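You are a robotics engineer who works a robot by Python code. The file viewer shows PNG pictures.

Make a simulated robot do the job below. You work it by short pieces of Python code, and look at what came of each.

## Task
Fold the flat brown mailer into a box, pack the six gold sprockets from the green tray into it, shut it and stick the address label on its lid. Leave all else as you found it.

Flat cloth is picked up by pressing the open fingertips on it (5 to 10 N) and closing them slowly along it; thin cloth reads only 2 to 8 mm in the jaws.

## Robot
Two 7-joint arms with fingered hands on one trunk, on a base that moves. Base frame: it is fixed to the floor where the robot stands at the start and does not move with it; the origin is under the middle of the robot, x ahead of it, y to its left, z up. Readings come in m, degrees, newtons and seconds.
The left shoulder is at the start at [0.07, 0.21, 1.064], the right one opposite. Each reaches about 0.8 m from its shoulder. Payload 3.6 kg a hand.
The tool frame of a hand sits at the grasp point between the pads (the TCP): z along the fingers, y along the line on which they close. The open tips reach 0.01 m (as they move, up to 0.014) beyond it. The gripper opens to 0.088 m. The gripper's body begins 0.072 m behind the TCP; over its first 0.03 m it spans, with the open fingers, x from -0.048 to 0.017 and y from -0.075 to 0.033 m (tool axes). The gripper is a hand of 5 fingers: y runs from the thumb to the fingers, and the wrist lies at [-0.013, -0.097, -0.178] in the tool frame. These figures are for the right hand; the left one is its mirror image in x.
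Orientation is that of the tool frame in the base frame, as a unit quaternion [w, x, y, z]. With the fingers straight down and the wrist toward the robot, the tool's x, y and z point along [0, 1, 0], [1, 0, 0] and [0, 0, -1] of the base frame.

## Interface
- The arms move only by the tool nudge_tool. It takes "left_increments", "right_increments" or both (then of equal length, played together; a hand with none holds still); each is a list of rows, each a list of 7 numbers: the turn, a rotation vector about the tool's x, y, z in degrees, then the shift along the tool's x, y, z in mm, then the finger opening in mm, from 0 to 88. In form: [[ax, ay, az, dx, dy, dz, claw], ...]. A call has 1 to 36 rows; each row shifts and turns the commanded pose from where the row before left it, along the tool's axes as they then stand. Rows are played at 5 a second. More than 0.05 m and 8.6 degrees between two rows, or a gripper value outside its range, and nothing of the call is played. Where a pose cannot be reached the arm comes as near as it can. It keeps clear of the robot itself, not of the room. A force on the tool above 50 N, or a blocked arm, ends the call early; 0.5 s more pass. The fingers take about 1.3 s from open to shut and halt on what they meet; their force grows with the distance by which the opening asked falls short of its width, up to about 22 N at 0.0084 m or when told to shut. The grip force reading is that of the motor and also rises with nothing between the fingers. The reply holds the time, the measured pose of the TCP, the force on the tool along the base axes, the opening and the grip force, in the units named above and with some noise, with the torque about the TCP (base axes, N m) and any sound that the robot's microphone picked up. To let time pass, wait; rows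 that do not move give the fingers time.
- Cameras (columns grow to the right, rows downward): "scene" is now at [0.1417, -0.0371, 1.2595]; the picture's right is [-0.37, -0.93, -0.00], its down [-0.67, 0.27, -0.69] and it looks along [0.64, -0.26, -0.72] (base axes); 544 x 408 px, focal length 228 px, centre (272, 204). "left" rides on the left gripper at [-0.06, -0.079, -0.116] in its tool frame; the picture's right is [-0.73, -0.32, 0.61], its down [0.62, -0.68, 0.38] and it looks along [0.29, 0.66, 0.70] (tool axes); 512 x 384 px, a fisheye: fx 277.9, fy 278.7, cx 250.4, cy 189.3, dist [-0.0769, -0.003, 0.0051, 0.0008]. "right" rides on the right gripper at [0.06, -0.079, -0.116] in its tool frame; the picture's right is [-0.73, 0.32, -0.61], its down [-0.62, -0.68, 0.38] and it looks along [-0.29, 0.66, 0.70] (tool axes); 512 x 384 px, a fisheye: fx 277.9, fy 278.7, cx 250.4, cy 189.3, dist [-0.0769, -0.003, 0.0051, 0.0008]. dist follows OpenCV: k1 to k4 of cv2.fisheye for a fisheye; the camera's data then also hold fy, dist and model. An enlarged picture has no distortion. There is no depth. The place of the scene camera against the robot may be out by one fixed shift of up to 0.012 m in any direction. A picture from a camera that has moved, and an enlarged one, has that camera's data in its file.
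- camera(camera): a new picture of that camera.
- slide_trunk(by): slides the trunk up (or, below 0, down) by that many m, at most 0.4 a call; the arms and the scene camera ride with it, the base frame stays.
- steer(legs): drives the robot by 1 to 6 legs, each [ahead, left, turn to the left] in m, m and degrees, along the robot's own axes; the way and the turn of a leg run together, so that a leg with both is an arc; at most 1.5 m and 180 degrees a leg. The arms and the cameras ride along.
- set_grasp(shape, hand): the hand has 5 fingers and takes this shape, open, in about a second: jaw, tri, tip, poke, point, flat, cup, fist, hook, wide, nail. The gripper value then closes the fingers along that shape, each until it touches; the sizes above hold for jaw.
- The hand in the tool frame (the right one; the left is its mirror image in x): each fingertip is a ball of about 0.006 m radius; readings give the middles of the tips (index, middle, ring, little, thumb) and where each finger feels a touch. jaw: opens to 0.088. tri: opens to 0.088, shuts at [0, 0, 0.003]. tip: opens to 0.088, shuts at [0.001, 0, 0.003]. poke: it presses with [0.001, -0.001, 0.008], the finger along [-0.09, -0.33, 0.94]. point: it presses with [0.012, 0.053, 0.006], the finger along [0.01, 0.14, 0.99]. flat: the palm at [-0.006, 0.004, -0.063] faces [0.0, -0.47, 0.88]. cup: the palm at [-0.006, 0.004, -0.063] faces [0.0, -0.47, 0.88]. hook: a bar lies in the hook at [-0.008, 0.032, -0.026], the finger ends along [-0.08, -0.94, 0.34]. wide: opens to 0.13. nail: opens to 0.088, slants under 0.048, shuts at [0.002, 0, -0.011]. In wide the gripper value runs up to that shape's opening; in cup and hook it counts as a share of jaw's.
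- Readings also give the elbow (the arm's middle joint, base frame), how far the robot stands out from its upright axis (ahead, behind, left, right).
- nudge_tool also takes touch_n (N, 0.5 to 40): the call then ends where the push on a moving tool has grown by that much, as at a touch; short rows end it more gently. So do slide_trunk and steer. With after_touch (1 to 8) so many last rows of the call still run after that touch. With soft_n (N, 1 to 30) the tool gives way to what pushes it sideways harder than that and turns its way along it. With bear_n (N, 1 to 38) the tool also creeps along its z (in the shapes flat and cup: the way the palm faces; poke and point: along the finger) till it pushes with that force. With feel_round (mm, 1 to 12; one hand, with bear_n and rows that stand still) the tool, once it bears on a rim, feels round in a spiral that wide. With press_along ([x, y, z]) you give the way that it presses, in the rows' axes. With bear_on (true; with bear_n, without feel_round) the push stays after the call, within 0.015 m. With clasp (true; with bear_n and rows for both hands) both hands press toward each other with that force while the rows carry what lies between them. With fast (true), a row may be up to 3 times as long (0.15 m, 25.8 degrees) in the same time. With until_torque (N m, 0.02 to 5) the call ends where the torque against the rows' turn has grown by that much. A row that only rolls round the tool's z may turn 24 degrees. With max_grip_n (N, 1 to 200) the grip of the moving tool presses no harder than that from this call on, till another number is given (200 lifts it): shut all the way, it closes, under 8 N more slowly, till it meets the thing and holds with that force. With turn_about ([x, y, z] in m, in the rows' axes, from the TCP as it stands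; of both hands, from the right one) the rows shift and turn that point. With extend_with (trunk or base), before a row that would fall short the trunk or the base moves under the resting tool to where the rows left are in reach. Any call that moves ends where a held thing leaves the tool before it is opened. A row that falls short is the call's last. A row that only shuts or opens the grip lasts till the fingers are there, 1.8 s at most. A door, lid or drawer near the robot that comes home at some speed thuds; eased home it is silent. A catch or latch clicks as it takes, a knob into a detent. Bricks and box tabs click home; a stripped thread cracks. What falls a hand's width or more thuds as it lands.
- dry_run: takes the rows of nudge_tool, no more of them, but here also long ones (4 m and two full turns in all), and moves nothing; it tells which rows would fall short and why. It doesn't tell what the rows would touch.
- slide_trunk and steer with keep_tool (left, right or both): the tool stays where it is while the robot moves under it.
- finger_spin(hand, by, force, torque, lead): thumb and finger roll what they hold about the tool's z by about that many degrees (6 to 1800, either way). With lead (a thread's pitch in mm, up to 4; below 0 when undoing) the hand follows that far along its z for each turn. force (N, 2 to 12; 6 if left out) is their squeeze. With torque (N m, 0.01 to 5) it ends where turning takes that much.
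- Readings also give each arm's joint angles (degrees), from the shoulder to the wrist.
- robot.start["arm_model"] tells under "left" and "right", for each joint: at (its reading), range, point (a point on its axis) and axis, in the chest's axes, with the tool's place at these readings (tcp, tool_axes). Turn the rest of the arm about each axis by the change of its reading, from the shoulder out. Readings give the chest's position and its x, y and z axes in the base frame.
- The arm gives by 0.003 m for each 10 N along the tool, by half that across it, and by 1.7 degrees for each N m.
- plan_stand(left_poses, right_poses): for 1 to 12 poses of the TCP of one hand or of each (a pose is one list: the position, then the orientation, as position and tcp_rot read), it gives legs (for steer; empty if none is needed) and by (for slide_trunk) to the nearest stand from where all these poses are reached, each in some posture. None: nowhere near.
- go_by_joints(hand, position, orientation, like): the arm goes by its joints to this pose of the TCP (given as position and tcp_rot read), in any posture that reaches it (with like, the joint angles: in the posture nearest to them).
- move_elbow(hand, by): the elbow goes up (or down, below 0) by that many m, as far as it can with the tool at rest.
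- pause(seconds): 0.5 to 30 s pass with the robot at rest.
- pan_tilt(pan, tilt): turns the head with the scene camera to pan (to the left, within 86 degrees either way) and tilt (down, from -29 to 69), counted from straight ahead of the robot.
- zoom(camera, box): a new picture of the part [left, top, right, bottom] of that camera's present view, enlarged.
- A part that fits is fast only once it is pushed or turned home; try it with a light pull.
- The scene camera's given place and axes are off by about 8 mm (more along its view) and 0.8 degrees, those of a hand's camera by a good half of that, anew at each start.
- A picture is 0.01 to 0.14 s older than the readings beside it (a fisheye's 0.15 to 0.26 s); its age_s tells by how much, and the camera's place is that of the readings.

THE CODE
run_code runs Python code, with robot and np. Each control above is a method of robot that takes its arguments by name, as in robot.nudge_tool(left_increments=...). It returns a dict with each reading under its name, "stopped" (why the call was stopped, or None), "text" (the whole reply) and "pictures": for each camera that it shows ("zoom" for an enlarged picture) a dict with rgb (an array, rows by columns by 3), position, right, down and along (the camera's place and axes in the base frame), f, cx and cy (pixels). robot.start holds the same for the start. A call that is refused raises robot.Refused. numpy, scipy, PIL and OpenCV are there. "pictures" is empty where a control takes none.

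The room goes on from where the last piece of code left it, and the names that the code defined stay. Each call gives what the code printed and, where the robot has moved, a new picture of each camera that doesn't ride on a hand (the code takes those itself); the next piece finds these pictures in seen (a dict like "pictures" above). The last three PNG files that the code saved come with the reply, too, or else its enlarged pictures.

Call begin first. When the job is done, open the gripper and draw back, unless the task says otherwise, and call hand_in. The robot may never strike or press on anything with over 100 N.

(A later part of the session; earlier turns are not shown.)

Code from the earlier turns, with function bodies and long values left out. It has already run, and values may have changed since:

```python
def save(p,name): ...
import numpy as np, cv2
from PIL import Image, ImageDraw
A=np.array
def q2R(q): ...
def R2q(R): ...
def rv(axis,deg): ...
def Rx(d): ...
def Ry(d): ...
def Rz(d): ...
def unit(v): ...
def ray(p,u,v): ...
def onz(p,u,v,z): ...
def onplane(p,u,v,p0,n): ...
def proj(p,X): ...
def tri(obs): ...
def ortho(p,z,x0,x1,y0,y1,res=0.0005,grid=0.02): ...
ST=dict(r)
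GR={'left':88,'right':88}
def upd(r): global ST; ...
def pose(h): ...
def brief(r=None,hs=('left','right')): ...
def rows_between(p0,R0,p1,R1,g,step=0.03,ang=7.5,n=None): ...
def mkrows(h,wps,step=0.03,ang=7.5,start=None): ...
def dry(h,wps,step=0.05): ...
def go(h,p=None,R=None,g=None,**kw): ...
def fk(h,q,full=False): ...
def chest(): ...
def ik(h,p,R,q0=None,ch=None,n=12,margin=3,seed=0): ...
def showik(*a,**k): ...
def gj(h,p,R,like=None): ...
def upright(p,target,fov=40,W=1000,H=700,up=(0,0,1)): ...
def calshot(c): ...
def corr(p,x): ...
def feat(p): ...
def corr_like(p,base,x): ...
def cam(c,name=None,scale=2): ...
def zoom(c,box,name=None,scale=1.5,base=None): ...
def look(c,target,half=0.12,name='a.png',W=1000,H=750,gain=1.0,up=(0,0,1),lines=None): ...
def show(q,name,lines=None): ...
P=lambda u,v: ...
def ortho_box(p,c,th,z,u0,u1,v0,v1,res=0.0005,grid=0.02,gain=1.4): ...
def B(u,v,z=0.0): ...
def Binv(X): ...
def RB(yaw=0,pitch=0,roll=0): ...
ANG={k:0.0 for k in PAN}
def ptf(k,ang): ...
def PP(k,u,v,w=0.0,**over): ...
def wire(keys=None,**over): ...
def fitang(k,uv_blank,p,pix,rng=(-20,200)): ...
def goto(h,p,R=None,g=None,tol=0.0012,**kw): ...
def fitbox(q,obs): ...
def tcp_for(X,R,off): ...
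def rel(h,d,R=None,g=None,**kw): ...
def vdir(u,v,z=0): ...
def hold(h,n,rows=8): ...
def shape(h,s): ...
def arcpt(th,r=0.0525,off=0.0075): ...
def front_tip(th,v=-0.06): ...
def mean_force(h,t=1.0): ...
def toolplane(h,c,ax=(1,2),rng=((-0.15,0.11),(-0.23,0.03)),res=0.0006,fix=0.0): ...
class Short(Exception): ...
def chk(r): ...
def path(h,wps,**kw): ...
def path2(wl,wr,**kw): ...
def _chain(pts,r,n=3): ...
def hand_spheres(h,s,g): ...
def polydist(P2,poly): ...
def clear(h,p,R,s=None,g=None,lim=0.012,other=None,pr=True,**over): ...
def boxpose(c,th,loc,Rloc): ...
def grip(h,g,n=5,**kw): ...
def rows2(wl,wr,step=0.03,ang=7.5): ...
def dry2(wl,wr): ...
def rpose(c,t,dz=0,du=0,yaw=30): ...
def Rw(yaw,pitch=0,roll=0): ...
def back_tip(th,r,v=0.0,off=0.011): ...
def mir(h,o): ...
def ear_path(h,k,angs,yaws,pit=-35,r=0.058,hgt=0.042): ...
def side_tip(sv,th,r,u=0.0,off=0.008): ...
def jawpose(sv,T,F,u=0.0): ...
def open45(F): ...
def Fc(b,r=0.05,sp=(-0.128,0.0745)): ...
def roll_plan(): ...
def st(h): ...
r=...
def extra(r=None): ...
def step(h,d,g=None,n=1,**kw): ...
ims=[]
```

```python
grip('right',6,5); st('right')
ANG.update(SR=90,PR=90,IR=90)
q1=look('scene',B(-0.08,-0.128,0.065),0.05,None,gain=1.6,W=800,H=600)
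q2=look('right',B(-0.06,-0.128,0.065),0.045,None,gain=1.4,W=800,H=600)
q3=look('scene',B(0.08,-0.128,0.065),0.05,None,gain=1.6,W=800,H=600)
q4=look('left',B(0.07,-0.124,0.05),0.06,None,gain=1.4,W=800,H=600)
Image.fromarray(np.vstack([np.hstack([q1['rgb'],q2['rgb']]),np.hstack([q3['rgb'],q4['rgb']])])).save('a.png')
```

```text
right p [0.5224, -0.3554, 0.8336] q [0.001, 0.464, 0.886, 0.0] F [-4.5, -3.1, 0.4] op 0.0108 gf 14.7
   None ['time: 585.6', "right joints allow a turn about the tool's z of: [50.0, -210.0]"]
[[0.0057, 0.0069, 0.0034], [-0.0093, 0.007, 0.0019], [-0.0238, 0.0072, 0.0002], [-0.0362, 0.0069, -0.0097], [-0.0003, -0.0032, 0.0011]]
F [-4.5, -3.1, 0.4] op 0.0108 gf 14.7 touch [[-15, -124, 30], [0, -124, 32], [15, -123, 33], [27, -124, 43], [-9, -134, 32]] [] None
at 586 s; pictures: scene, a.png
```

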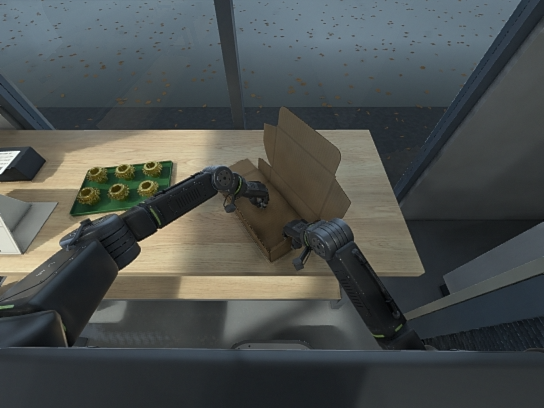

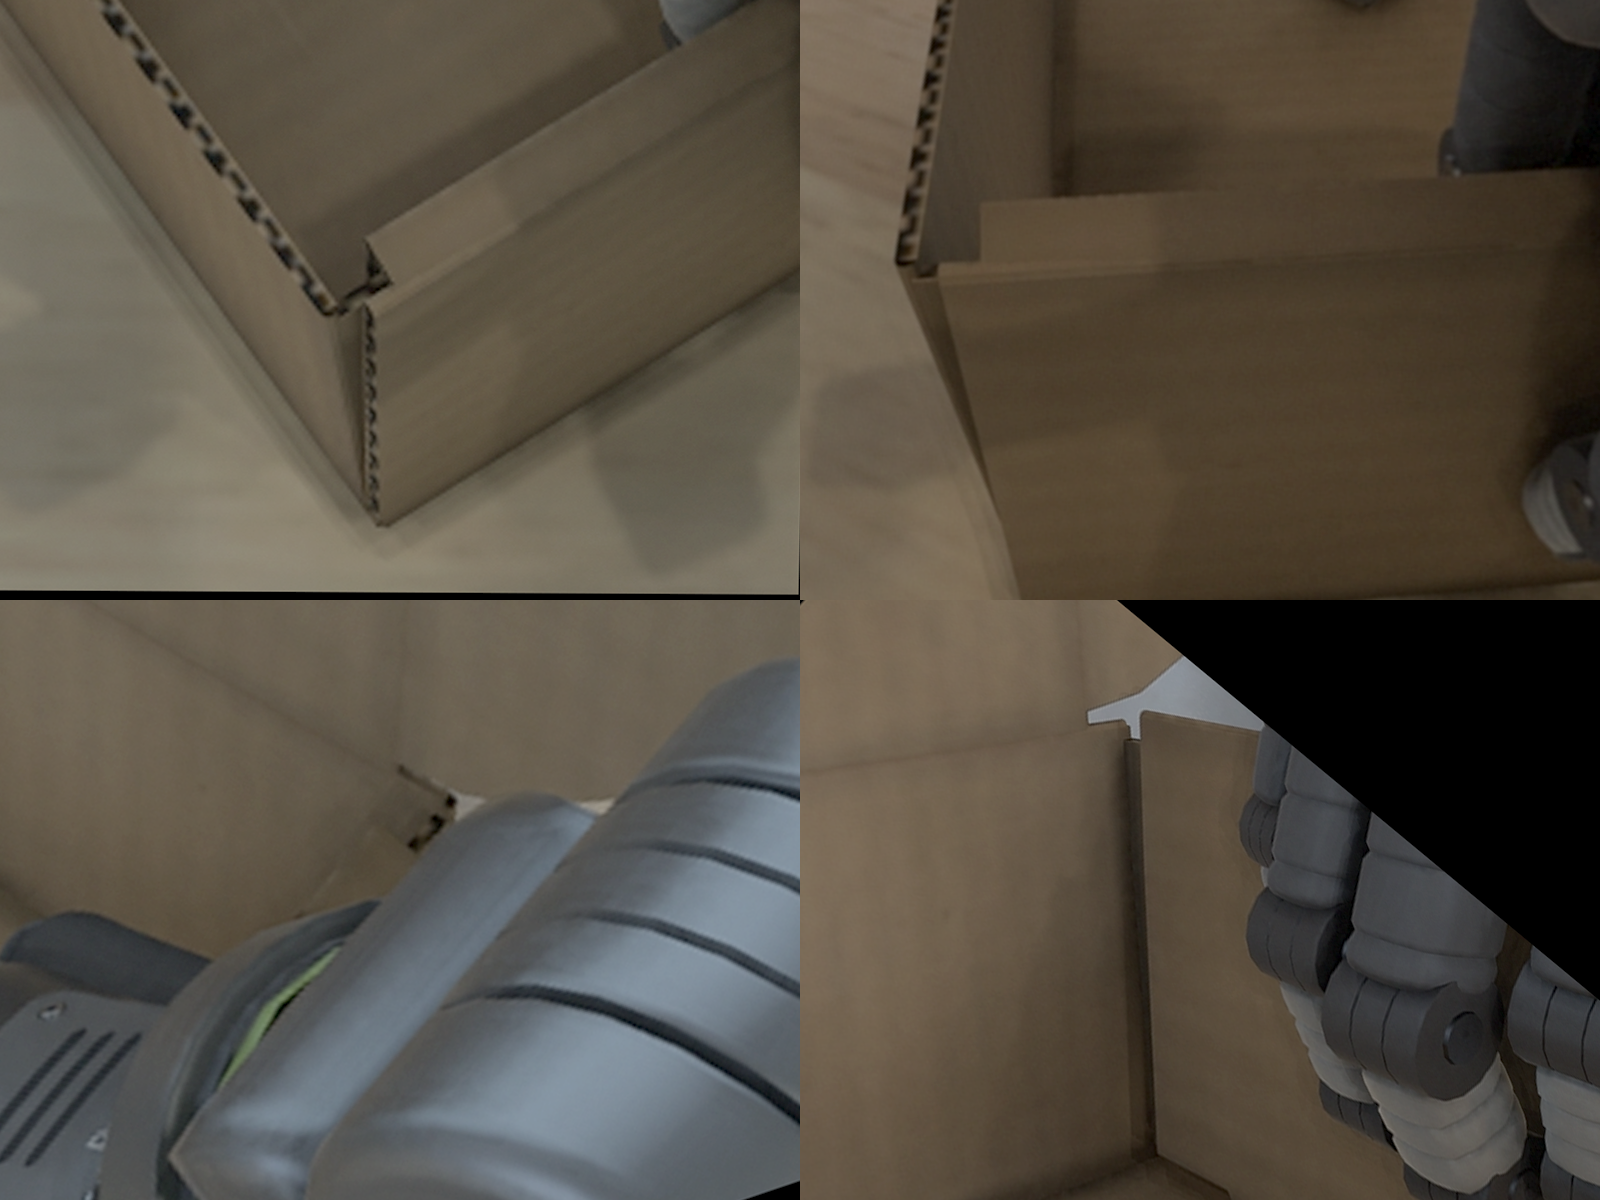

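```python
for n,a,b in [('spine inner',(367,238),(181,202)),('spine outer',(391,282),(180,261)),('outer top',(372,303),(139,266)),('front top',(332,311),(97,262)),('outer bottom',(383,524),None)]:
    if b: X,e=tri([(q1,*a),(q2,*b)]); print(n,Binv(X)*1000,np.round(A(e)*1000,1))
    else: print(n,Binv(onz(q1,*a,0.8015))*1000)
q5=look('left',B(-0.04,-0.124,0.005),0.03,None,gain=1.4,W=1000,H=600)
slot=[B(-.028,-.122,.003),B(-.062,-.122,.003),B(-.062,-.127,.003),B(-.028,-.127,.003),B(-.028,-.122,.003)]
show(q5,'a.png',[slot,([B(-0.02,-.123,z) for z in(0.003,0.013)],(255,255,0))]+[([B(-0.018,-.123,z),B(-0.022,-.123,z)],(255,255,0)) for z in (0.003,0.005,0.007,0.009)])
```

```text
spine inner [ -82.332  -123.8626   77.9562] [0.5 0.5]
spine outer [ -82.5006 -129.3511   74.7881] [0.6 0.6]
outer top [ -86.3195 -130.8803   75.9409] [0.7 0.7]
front top [ -90.8603 -128.8169   75.0529] [0.8 0.8]
outer bottom [ -84.901  -131.1361    1.5   ]
at 586 s; pictures: a.png
```

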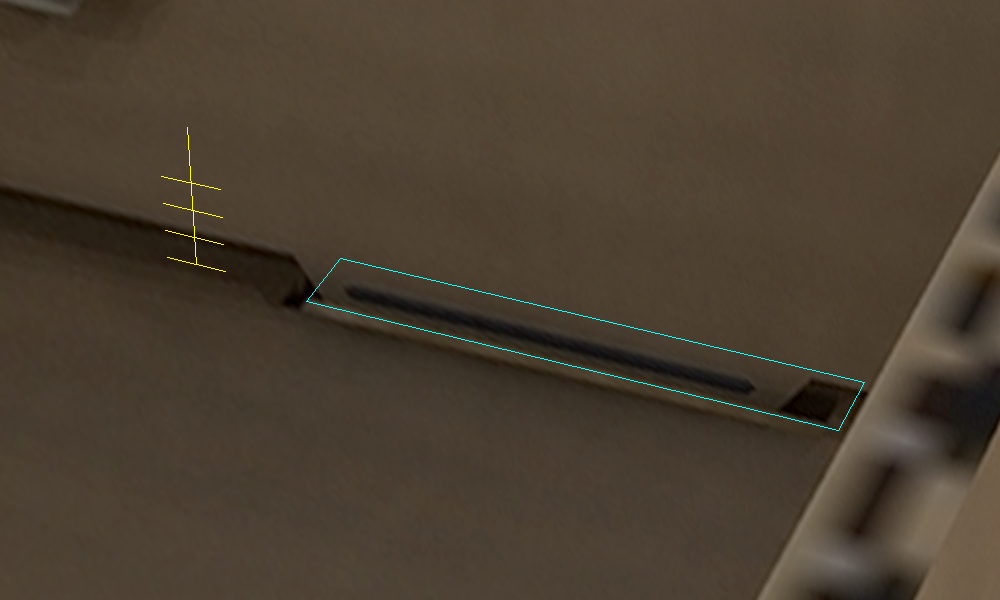

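```python
grip('right',18,4)
p,R=pose('right'); print(Binv(p))
go('right',B(-0.009,-0.128,0.022),step=0.003,quiet=True); st('right')
for i in range(5):
    step('right',[0,0,-0.002]); print(Binv(pose('right')[0]),end=' '); st('right')
    if ST['right_force'][2]>12: break
q5=look('left',B(-0.03,-0.122,0.03),0.08,'a.png',gain=1.4,W=900,H=700)
```

```text
right p [0.5224, -0.3555, 0.8333] q [0.001, 0.465, 0.885, 0.001] F [1.4, 0.9, 1.4] op 0.018 gf 0.1
   None ['time: 588.0', "right joints allow a turn about the tool's z of: [50.0, -210.0]"]
[[0.0054, 0.0107, 0.0026], None, None, None, None]
[-0.0089 -0.1307  0.0333]
F [-3.3, -1.8, 3.8] op 0.0188 gf 0.0 touch [[-14, -118, 18], None, None, None, [-9, -134, 20]] [] None
[-0.0074 -0.1261  0.0196] F [-4.7, -3.7, 5.4] op 0.0175 gf 0.0 touch [None, [1, -118, 16], None, None, [-8, -133, 18]] [] None
[-0.0084 -0.1275  0.0195] F [-7.5, -5.6, 6.3] op 0.0171 gf 0.0 touch [None, [-1, -120, 18], None, None, [-9, -135, 18]] [] None
[-0.0083 -0.1265  0.0166] F [-8.5, -5.7, 8.5] op 0.0173 gf 0.1 touch [None, [0, -119, 15], None, None, [-9, -132, 16]] [] None
[-0.008  -0.1273  0.0167] F [-8.4, -5.7, 8.7] op 0.0177 gf 0.1 touch [None, [-1, -120, 13], None, None, [-8, -132, 16]] [] None
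[-0.0098 -0.127   0.0143] F [-9.9, -5.3, 9.0] op 0.0164 gf 0.1 touch [None, [-1, -119, 13], None, None, [-10, -133, 13]] [] None
at 594 s; pictures: scene, a.png
```

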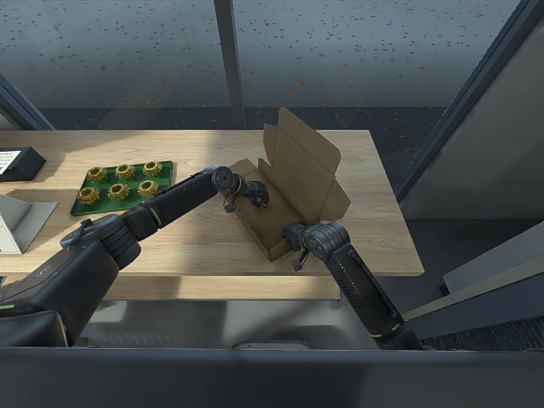

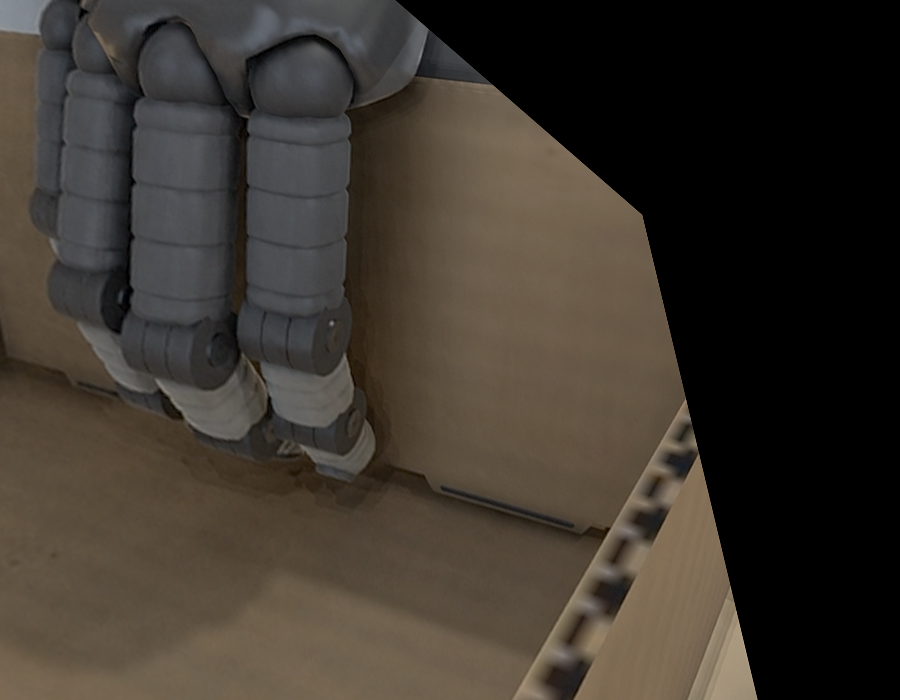

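```python
step('right',vdir(0,-0.003,0)); print(Binv(pose('right')[0]),end=' '); st('right')
step('right',vdir(0,-0.001,0)); print(Binv(pose('right')[0]),end=' '); st('right')
print(mean_force('right'),ST['right_wrist_torque'])
q5=look('right',B(-0.03,-0.128,0.06),0.06,'a.png',gain=1.4,W=900,H=700)
```

```text
[-0.0081 -0.1308  0.0135] F [-7.3, -6.7, 7.0] op 0.017 gf 0.0 touch [None, [0, -123, 12], None, None, [-9, -133, 13]] [] None
[-0.0081 -0.1311  0.0133] F [-6.1, -3.7, 5.0] op 0.0168 gf 0.0 touch [None, [1, -124, 12], None, None, [-9, -134, 13]] [] None
[-4.2 -2.3  5. ] [0.0, 0.01, 0.03]
at 597 s; pictures: scene, a.png
```

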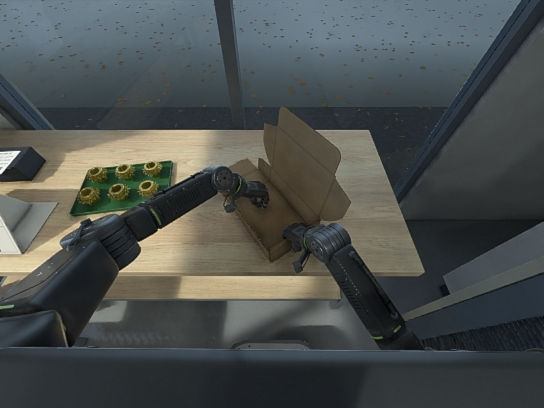

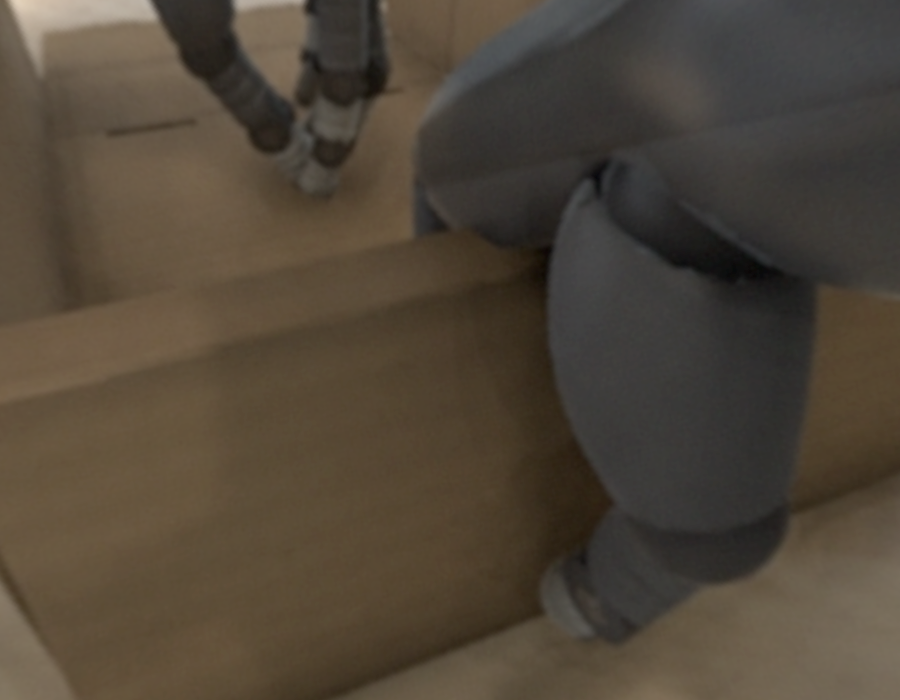

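```python
ims=[]
for i in range(4):
    step('right',[0,0,-0.002]); print(Binv(pose('right')[0]),end=' '); st('right'); print(extra())
    ims.append(look('left',B(-0.045,-0.124,0.005),0.03,None,gain=1.4,W=600,H=360)['rgb'])
    if ST['right_force'][2]>22: break
Image.fromarray(np.hstack(ims[:2]) if len(ims)<4 else np.vstack([np.hstack(ims[:2]),np.hstack(ims[2:])])).save('a.png')
```

```text
[-0.0078 -0.1294  0.0113] F [-2.8, -4.0, 9.2] op 0.0172 gf 0.1 touch [[-16, -118, 3], [1, -122, 10], None, None, [-10, -134, 10]] [] None
[]
[-0.0081 -0.1294  0.011 ] F [-1.6, -1.5, 13.9] op 0.0168 gf 0.0 touch [[-17, -116, 2], [-1, -119, 3], None, None, [-8, -133, 10]] [] None
[]
[-0.0072 -0.1278  0.0113] F [-1.6, -3.1, 16.0] op 0.016 gf 0.0 touch [[-15, -116, 2], None, None, None, [-8, -133, 10]] [] None
[]
[-0.0087 -0.1287  0.0114] F [-3.4, -3.5, 19.7] op 0.0182 gf 0.1 touch [[-17, -117, 4], [-2, -119, 4], None, None, [-9, -134, 9]] [] None
[]
at 600 s; pictures: scene, a.png
```

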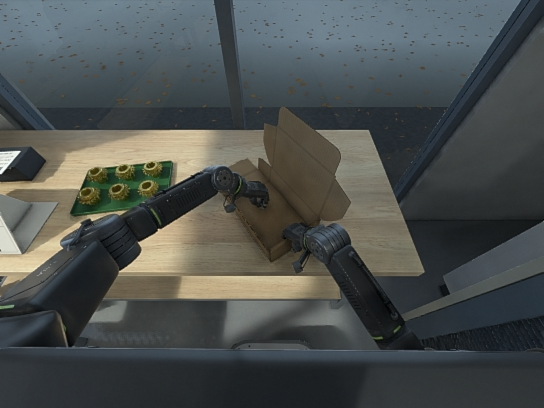

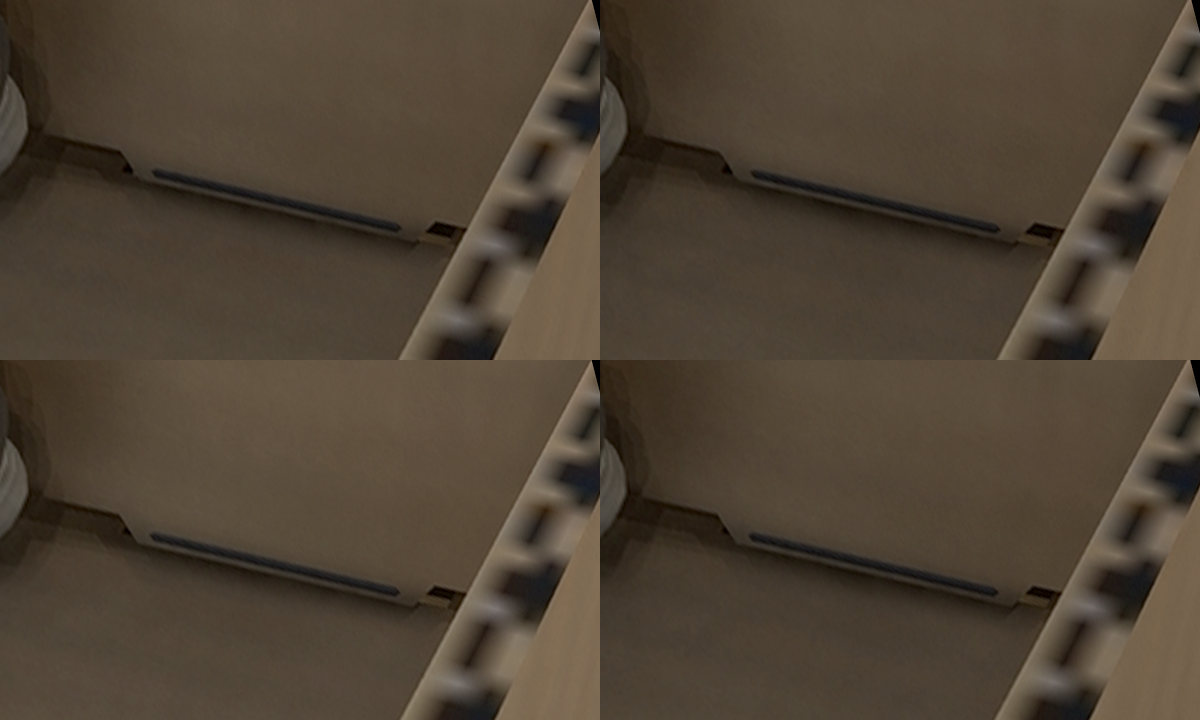

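```python
step('right',[0,0,0.004]); step('right',[0,0,0.004]); grip('right',24,3)
goto('right',B(0.018,-0.1305,0.03),RB(90,0),step=0.004); grip('right',11,4); st('right')
for yaw,pit,u in [(-45,-5,-0.05),(-30,-5,-0.05),(-15,-5,-0.05),(0,-5,-0.05),(-60,-5,-0.055)]:
    R=RB(yaw,pit); p=tcp_for(B(u,-0.1245,0.078),R,[0,0.001,0.008])
    print(yaw,end=''); clear('left',p,R,'poke',0,lim=0.03,other=pose('right'))
    dry('left',[(B(-0.02,0.0,0.14),R),(p+[0,0,0.03],R),(p,R)])
```

```text
right p [0.5252, -0.3565, 0.8128] q [0.0, 0.463, 0.886, -0.001] F [1.2, 0.3, 0.9] op 0.0252 gf 0.1
   None ['time: 603.9', "right joints allow a turn about the tool's z of: [40.0, -210.0]"]
[[0.005, 0.013, 0.0036], [-0.0068, 0.0158, 0.0074], None, None, None]
right p [0.538, -0.378, 0.8291] q [0.0, 0.467, 0.884, -0.001] F [1.5, 1.4, 0.1] op 0.0248 gf 0.0
   None ['time: 606.4', "right joints allow a turn about the tool's z of: [50.0, -210.0]"]
right p [0.5378, -0.378, 0.8293] q [0.0, 0.467, 0.884, -0.001] F [-0.4, -0.4, -0.4] op 0.0144 gf 7.5
   None ['time: 608.4', "right joints allow a turn about the tool's z of: [50.0, -210.0]"]
[[0.0048, 0.0077, 0.0021], [-0.0089, 0.0068, 0.0032], None, [-0.0361, 0.0067, -0.0105], [0.0, -0.0019, 0.0011]]
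F [-0.4, -0.4, -0.4] op 0.0144 gf 7.5 touch [[14, -123, 27], [27, -124, 26], None, [55, -124, 40], [18, -133, 28]] [] None
-45    left index-PR 1, index-SR 1, index-IR 2, index-FR 4, ring-other 16, little-other 17, thumb-IR 22, thumb-PR 22
every row is in reach
left fingertips at the last pose, as now bent (base frame): [[0.498, -0.319, 0.874], [0.51, -0.318, 0.874], [0.526, -0.323, 0.876], [0.539, -0.325, 0.887], [0.503, -0.317, 0.876]]
-30    left index-PR 1, index-SR 1, index-IR 2, index-FR 4, ring-other 21, thumb-IR 21, thumb-PR 21, middle-other 22
every row is in reach
left fingertips at the last pose, as now bent (base frame): [[0.498, -0.32, 0.874], [0.51, -0.316, 0.874], [0.527, -0.317, 0.876], [0.54, -0.316, 0.887], [0.503, -0.318, 0.876]]
-15    left index-PR 1, index-SR 1, index-IR 3, index-FR 4, thumb-PR 21, thumb-IR 21, thumb-SR 21, thumb-FR 24
every row is in reach
left fingertips at the last pose, as now bent (base frame): [[0.499, -0.322, 0.874], [0.509, -0.315, 0.874], [0.526, -0.311, 0.876], [0.538, -0.307, 0.887], [0.503, -0.318, 0.876]]
0    left index-PR 1, index-SR 1, index-IR 3, index-FR 4, thumb-SR 21, thumb-PR 21, thumb-IR 22, thumb-FR 24
every row is in reach
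left fingertips at the last pose, as now bent (base frame): [[0.501, -0.323, 0.874], [0.509, -0.314, 0.874], [0.524, -0.306, 0.876], [0.535, -0.298, 0.887], [0.504, -0.318, 0.876]]
-60    left index-PR 1, index-IR 2, index-SR 2, index-FR 4, little-other 13, ring-other 19, index-F 23, thumb-IR 24
every row is in reach
left fingertips at the last pose, as now bent (base frame): [[0.495, -0.313, 0.874], [0.507, -0.315, 0.874], [0.521, -0.324, 0.876], [0.533, -0.33, 0.887], [0.5, -0.313, 0.876]]
at 608 s; pictures: scene
```

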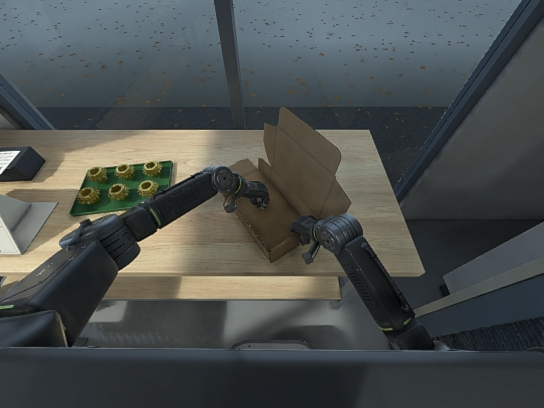

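```python
rel('left',[0,0,0.11],quiet=True)
shape('left','poke')
R=RB(-28,-5); off=[-0.0015,0.001,0.009]
goto('left',tcp_for(B(-0.045,-0.125,0.105),R,off),R)
goto('left',tcp_for(B(-0.045,-0.125,0.083),R,off),R,step=0.006)
q1=look('left',B(-0.045,-0.126,0.075),0.05,None,gain=1.4,W=700,H=550)
q2=look('right',B(-0.045,-0.126,0.075),0.05,None,gain=1.4,W=700,H=550)
Image.fromarray(np.hstack([q1['rgb'],q2['rgb']])).save('a.png'); print(ST['left_fingertips'][0])
```

```text
left p [0.5081, -0.3211, 0.9153] q [0.041, 0.997, 0.061, 0.002] F [-0.5, 0.5, 0.7] op 0.0 gf 0.0
   None ['time: 615.4', "left joints allow a turn about the tool's z of: [170.0, -60.0]"]
left p [0.5074, -0.3202, 0.8925] q [0.046, 0.997, 0.057, 0.002] F [0.8, 0.0, 0.5] op 0.0 gf 0.1
   None ['time: 617.0', "left joints allow a turn about the tool's z of: [170.0, -60.0]"]
[-0.002, 0.0012, 0.0024]
at 617 s; pictures: scene, a.png
```

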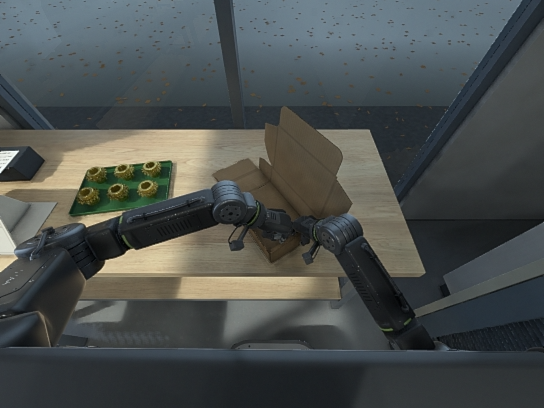

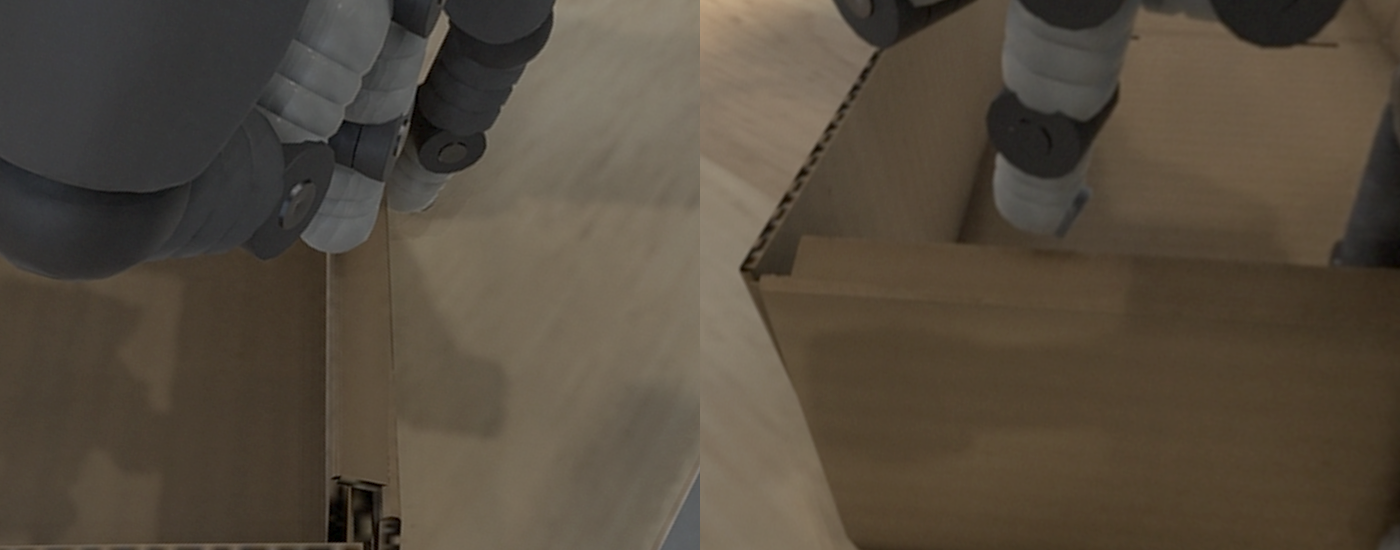

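```python
step('left',vdir(0,-0.001,-0.003))
ims=[look('left',B(-0.08,-0.127,0.074),0.015,None,gain=1.5,W=400,H=400)['rgb']]
for i in range(8):
    step('left',[0,0,-0.002]); print(Binv(pose('left')[0]),end=' '); st('left'); print(extra(),ST['right_force'],ST['right_opening'])
    if i in(2,4): ims.append(look('left',B(-0.08,-0.127,0.074),0.015,None,gain=1.5,W=400,H=400)['rgb'])
    if ST['left_force'][2]>22: break
ims.append(look('left',B(-0.08,-0.127,0.074),0.015,None,gain=1.5,W=400,H=400)['rgb'])
Image.fromarray(np.hstack(ims)).save('a.png')
```

```text
[-0.0464 -0.1247  0.0866] F [-0.7, 0.2, 1.0] op 0.0 gf 0.1 touch [[-44, -128, 78], None, None, None, None] [] None
[] [1.2, 0.3, 1.2] 0.0103
[-0.0465 -0.1245  0.0872] F [1.3, 0.1, 3.4] op 0.0 gf 0.0 touch [[-44, -128, 79], None, None, None, None] [] None
[] [0.6, 0.0, 0.0] 0.0103
[-0.0469 -0.1247  0.0875] F [1.6, 0.9, 7.4] op 0.0 gf 0.0 touch [[-44, -128, 81], None, None, None, None] [] None
[] [-0.2, 0.7, 0.5] 0.0103
[-0.0465 -0.1249  0.0867] F [1.5, 0.7, 12.0] op 0.0 gf 0.0 touch [[-44, -128, 79], None, None, None, None] [] None
[] [0.2, 0.7, -0.1] 0.0103
[-0.0457 -0.1245  0.0862] F [-0.4, 1.6, 16.7] op 0.0 gf 0.1 touch [[-45, -127, 79], None, None, None, None] [] None
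[] [0.0, -0.1, -0.1] 0.0103
[-0.0458 -0.1244  0.0858] F [-1.2, 1.3, 21.5] op 0.0 gf 0.0 touch [[-45, -128, 78], None, None, None, None] [] None
[] [1.5, 0.5, -0.3] 0.0103
[-0.0463 -0.1242  0.086 ] F [0.3, 0.8, 27.2] op 0.0 gf 0.0 touch [[-46, -128, 78], None, None, None, None] [] None
[] [1.2, -0.4, -0.2] 0.0103
at 623 s; pictures: scene, a.png
```

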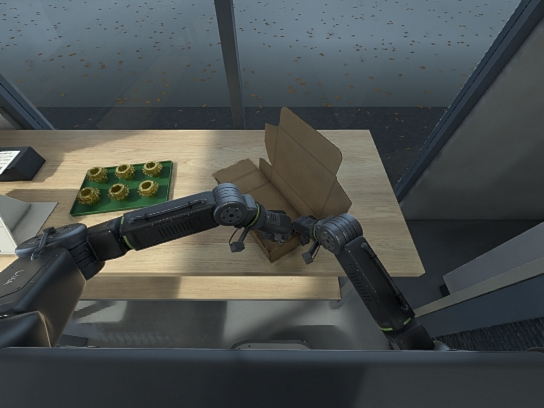

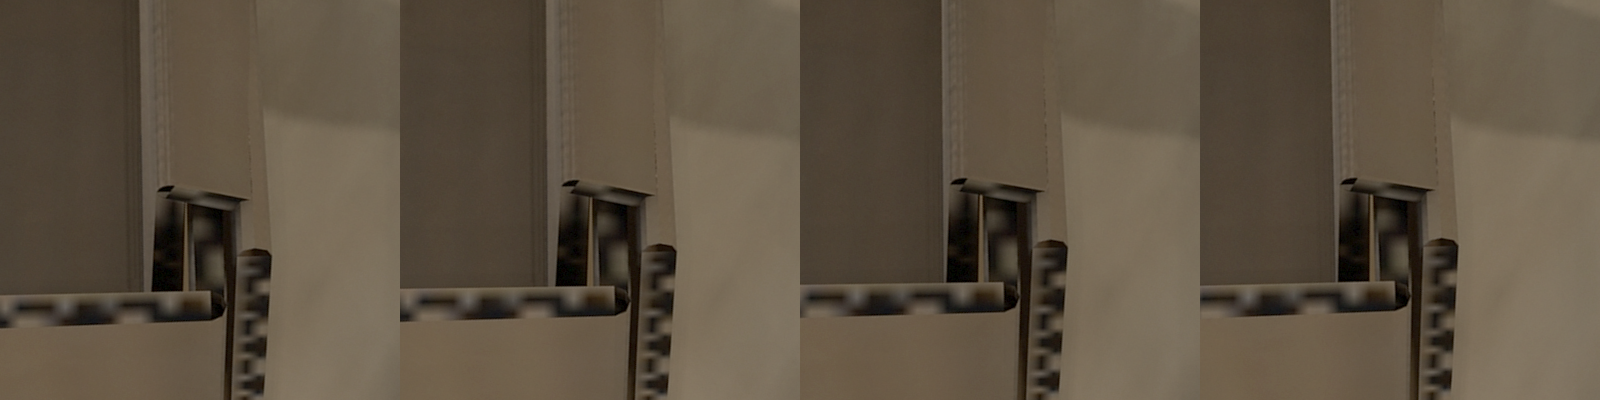

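```python
step('left',[0,0,0.015],n=3); step('left',vdir(0,0.0035,0)); print(Binv(pose('left')[0]))
ims=[]
for i in range(11):
    step('left',[0,0,-0.002]); print(Binv(pose('left')[0]),end=' '); st('left'); 
    if extra(): print(extra())
    if i in(2,4,6): ims.append(look('left',B(-0.08,-0.127,0.074),0.015,None,gain=1.5,W=400,H=400)['rgb'])
    if ST['left_force'][2]>27: break
ims.append(look('left',B(-0.08,-0.127,0.074),0.015,None,gain=1.5,W=400,H=400)['rgb'])
Image.fromarray(np.hstack(ims)).save('a.png')
```

```text
[-0.0467 -0.1207  0.0897]
[-0.0468 -0.121   0.0893] F [0.1, -0.6, 0.2] op 0.0 gf 0.0 touch [] [] None
[-0.0472 -0.1203  0.0867] F [0.0, -1.0, -0.3] op 0.0 gf 0.1 touch [] [] None
[-0.0472 -0.1198  0.0854] F [-0.7, -0.6, 2.3] op 0.0 gf 0.1 touch [[-45, -125, 76], None, None, None, None] [] None
[-0.0468 -0.1201  0.085 ] F [0.6, -0.6, 6.4] op 0.0 gf 0.0 touch [[-45, -126, 77], None, None, None, None] [] None
[-0.0457 -0.1206  0.0846] F [0.0, 0.5, 10.2] op 0.0 gf 0.1 touch [[-46, -126, 77], None, None, None, None] [] None
[-0.0457 -0.1206  0.0845] F [-0.4, -0.5, 16.2] op 0.0 gf 0.0 touch [[-45, -125, 77], None, None, None, None] [] None
[-0.0457 -0.1206  0.0844] F [-1.4, 0.1, 20.3] op 0.0 gf 0.0 touch [[-45, -125, 76], None, None, None, None] [] None
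[-0.0477 -0.1207  0.0846] F [-1.0, 2.6, 25.7] op 0.0 gf 0.0 touch [[-47, -126, 77], None, None, None, None] [] None
[-0.0479 -0.1207  0.0847] F [-1.7, 4.7, 29.2] op 0.0 gf 0.1 touch [[-46, -126, 76], None, None, None, None] [] None
at 631 s; pictures: scene, a.png
```

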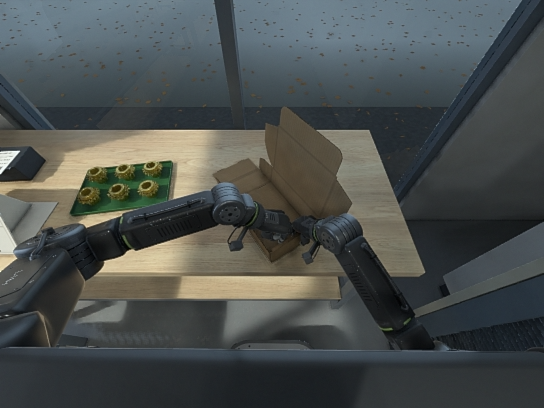

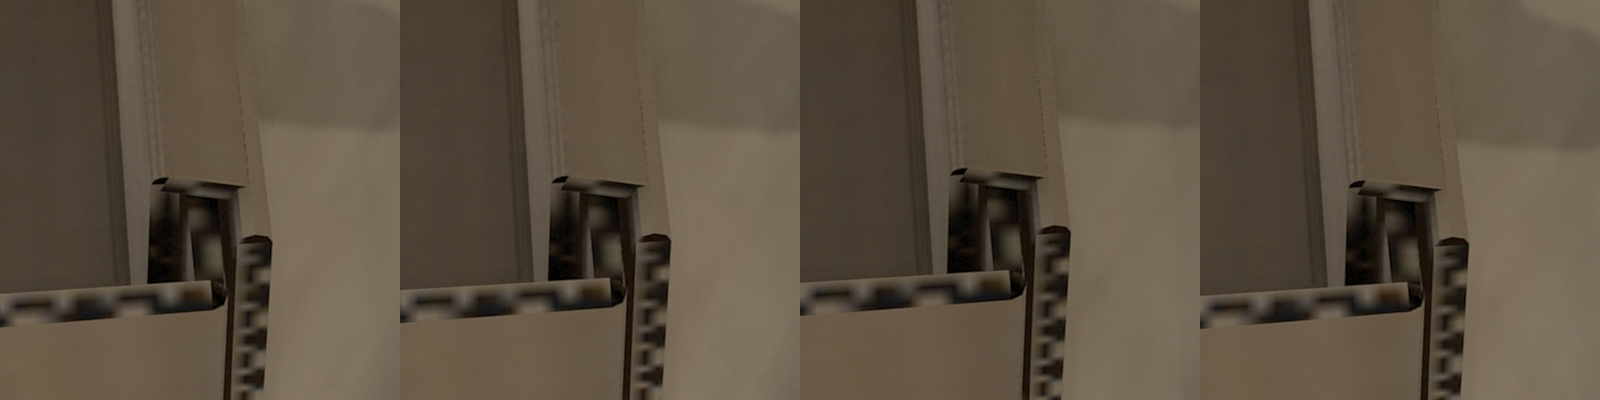

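```python
step('left',[0,0,0.015],n=3); rel('left',[0,0,0.03],quiet=True)
Rh=RB(-35,-5)
go('left',B(-0.005,0.03,0.11),Rh,quiet=True); go('left',B(-0.005,0.03,0.025),Rh,quiet=True)
q5=look('left',B(-0.04,-0.124,0.005),0.03,None,gain=1.4,W=900,H=500)
q6=look('left',B(-0.0,-0.124,0.02),0.1,None,gain=1.4,W=900,H=500)
Image.fromarray(np.vstack([q5['rgb'],q6['rgb']])).save('a.png')
```

```text
at 637 s; pictures: scene, a.png
```

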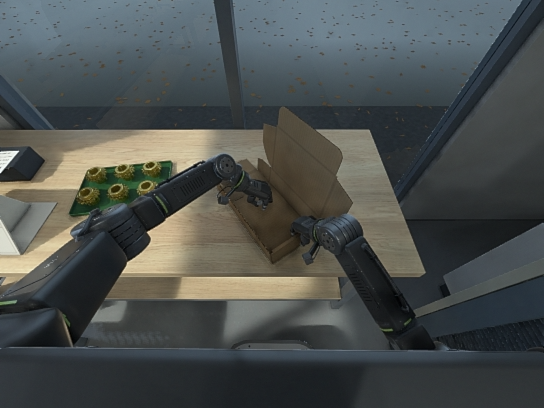

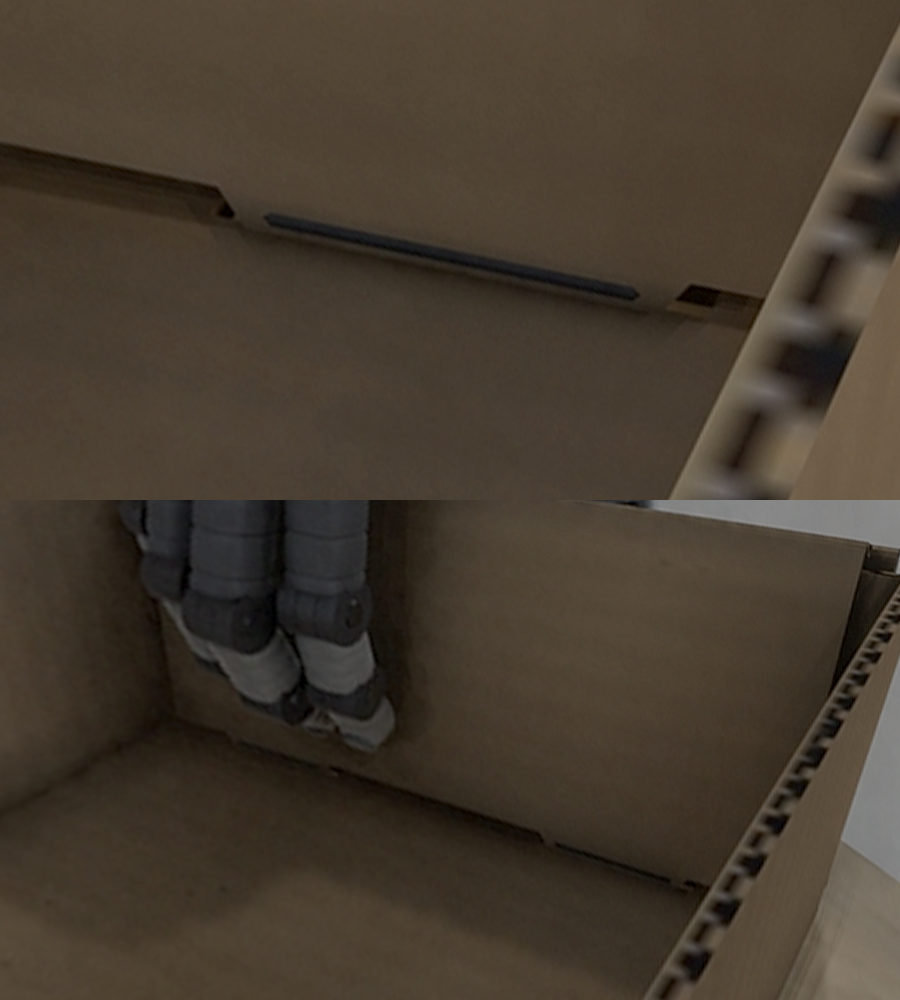

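```python
grip('right',0,6); st('right'); print(extra())
q5=look('left',B(-0.04,-0.124,0.005),0.03,None,gain=1.4,W=900,H=500)
q6=look('left',B(0.045,-0.124,0.005),0.035,None,gain=1.6,W=900,H=500)
Image.fromarray(np.vstack([q5['rgb'],q6['rgb']])).save('a.png')
```

```text
right p [0.5373, -0.3789, 0.8286] q [0.0, 0.466, 0.885, -0.002] F [-0.9, 0.2, -0.8] op 0.0079 gf 22.0
   None ['time: 638.9', "right joints allow a turn about the tool's z of: [50.0, -210.0]"]
[[0.0063, 0.0071, 0.003], [-0.0087, 0.0056, 0.003], [-0.0226, 0.0063, -0.0001], None, [0.001, -0.0036, 0.0007]]
F [-0.9, 0.2, -0.8] op 0.0079 gf 22.0 touch [[13, -125, 26], [28, -126, 26], [41, -125, 29], None, [18, -135, 28]] [] None
[]
at 639 s; pictures: scene, a.png
```

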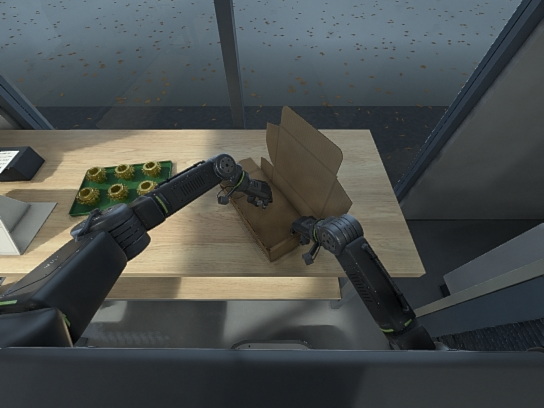

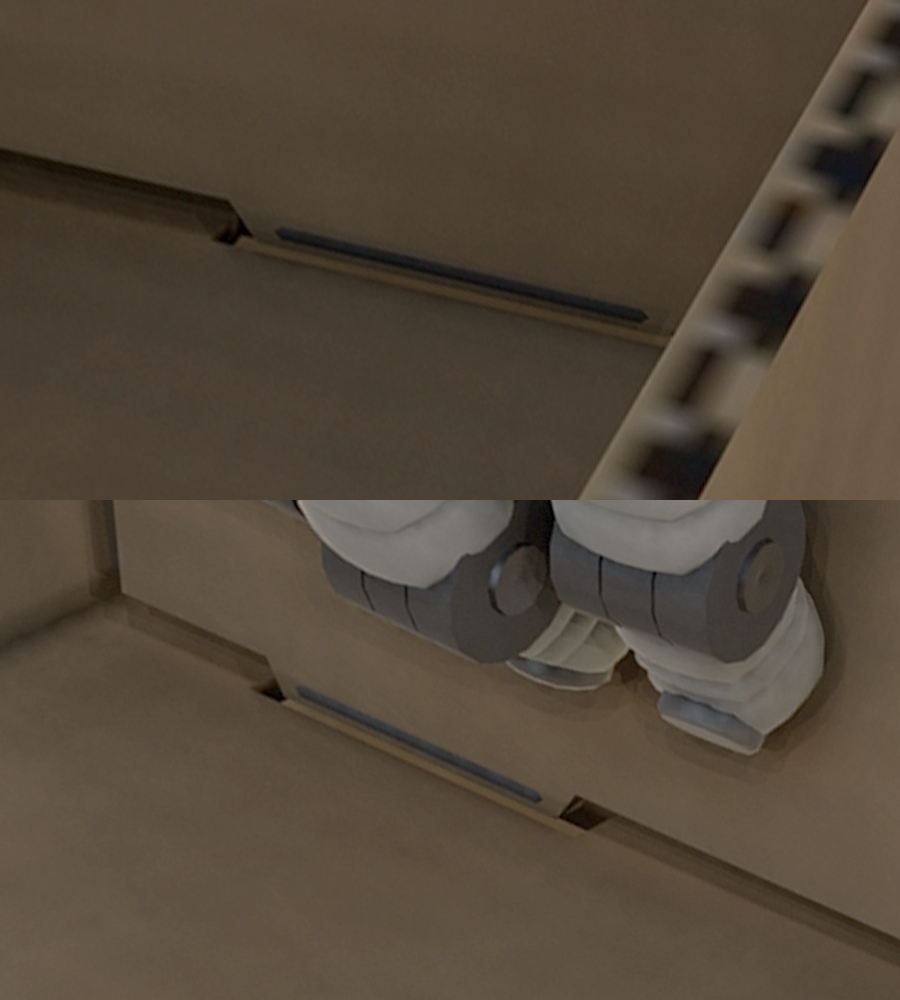

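```python
go('left',B(-0.005,0.03,0.11),Rh,quiet=True)
R=RB(-28,-5)
go('left',tcp_for(B(-0.04,-0.1215,0.105),R,off),R,quiet=True)
goto('left',tcp_for(B(-0.04,-0.1215,0.084),R,off),R,step=0.006)
q1=look('left',B(-0.045,-0.126,0.076),0.05,None,gain=1.4,W=800,H=700)
show(q1,'a.png',[[B(-.082,v,0.077),B(0.0,v,0.077)] for v in(-0.123,-0.133)])
```

```text
left p [0.5134, -0.3219, 0.8924] q [0.045, 0.997, 0.059, -0.003] F [-0.8, -0.5, -0.2] op 0.0 gf 0.2
   None ['time: 643.5', "left joints allow a turn about the tool's z of: [170.0, -60.0]"]
at 643 s; pictures: scene, a.png
```

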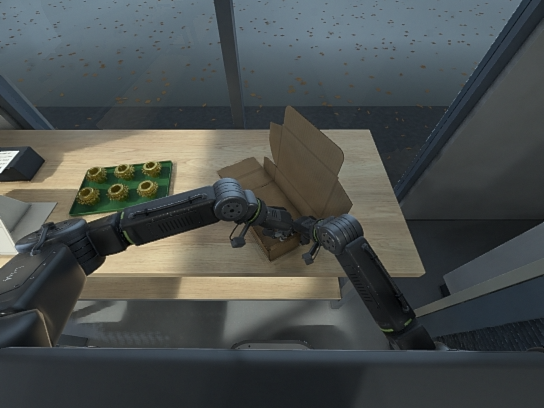

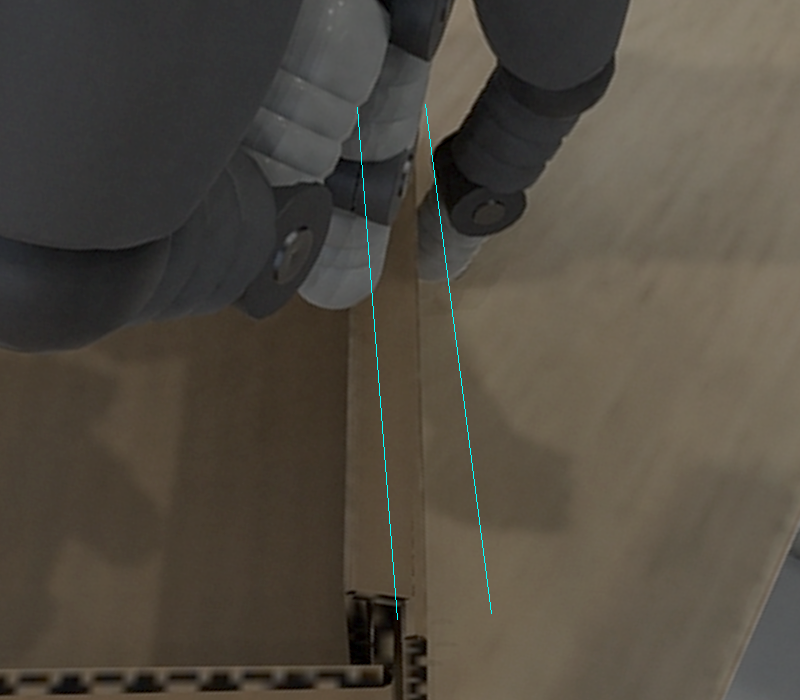

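```python
step('left',vdir(0,-0.0007,-0.003))
ims=[look('left',B(-0.08,-0.122,0.074),0.015,None,gain=1.5,W=400,H=400)['rgb']]
for i in range(11):
    step('left',[0,0,-0.002]); print(Binv(pose('left')[0]),end=' '); st('left'); 
    if extra(): print(extra())
    if i in(3,5): ims.append(look('left',B(-0.08,-0.122,0.074),0.015,None,gain=1.5,W=400,H=400)['rgb'])
    if ST['left_force'][2]>27: break
ims.append(look('left',B(-0.08,-0.122,0.074),0.015,None,gain=1.5,W=400,H=400)['rgb'])
Image.fromarray(np.hstack(ims)).save('a.png')
```

```text
[-0.0427 -0.1195  0.0889] F [0.6, 0.3, 0.1] op 0.0 gf 0.1 touch [[-42, -123, 80], None, None, None, None] [] None
[-0.0422 -0.12    0.0867] F [-0.9, 0.9, 1.9] op 0.0 gf 0.1 touch [[-41, -123, 79], None, None, None, None] [] None
[-0.0407 -0.1194  0.0864] F [-1.5, -0.4, 6.7] op 0.0 gf 0.1 touch [[-39, -123, 79], None, None, None, None] [] None
[-0.0402 -0.1196  0.086 ] F [1.7, 0.4, 12.1] op 0.0 gf 0.0 touch [[-38, -123, 78], None, None, None, None] [] None
[-0.0416 -0.1198  0.0858] F [1.0, -0.1, 15.7] op 0.0 gf 0.0 touch [[-41, -122, 78], None, None, None, None] [] None
[-0.0421 -0.1197  0.0857] F [2.6, 0.4, 20.3] op 0.0 gf 0.1 touch [[-40, -122, 78], None, None, None, None] [] None
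[-0.0418 -0.1199  0.0855] F [1.5, 1.6, 22.1] op 0.0 gf 0.1 touch [[-40, -123, 78], None, None, None, None] [] None
[-0.0429 -0.1207  0.0852] F [1.2, 2.7, 25.9] op 0.0 gf 0.1 touch [[-41, -124, 77], None, None, None, None] [] None
[-0.0432 -0.1205  0.085 ] F [2.0, 3.0, 32.0] op 0.0 gf 0.1 touch [[-40, -124, 77], None, None, None, None] ['heard: click, click'] None
['heard: click, click']
at 650 s; pictures: scene, a.png
```

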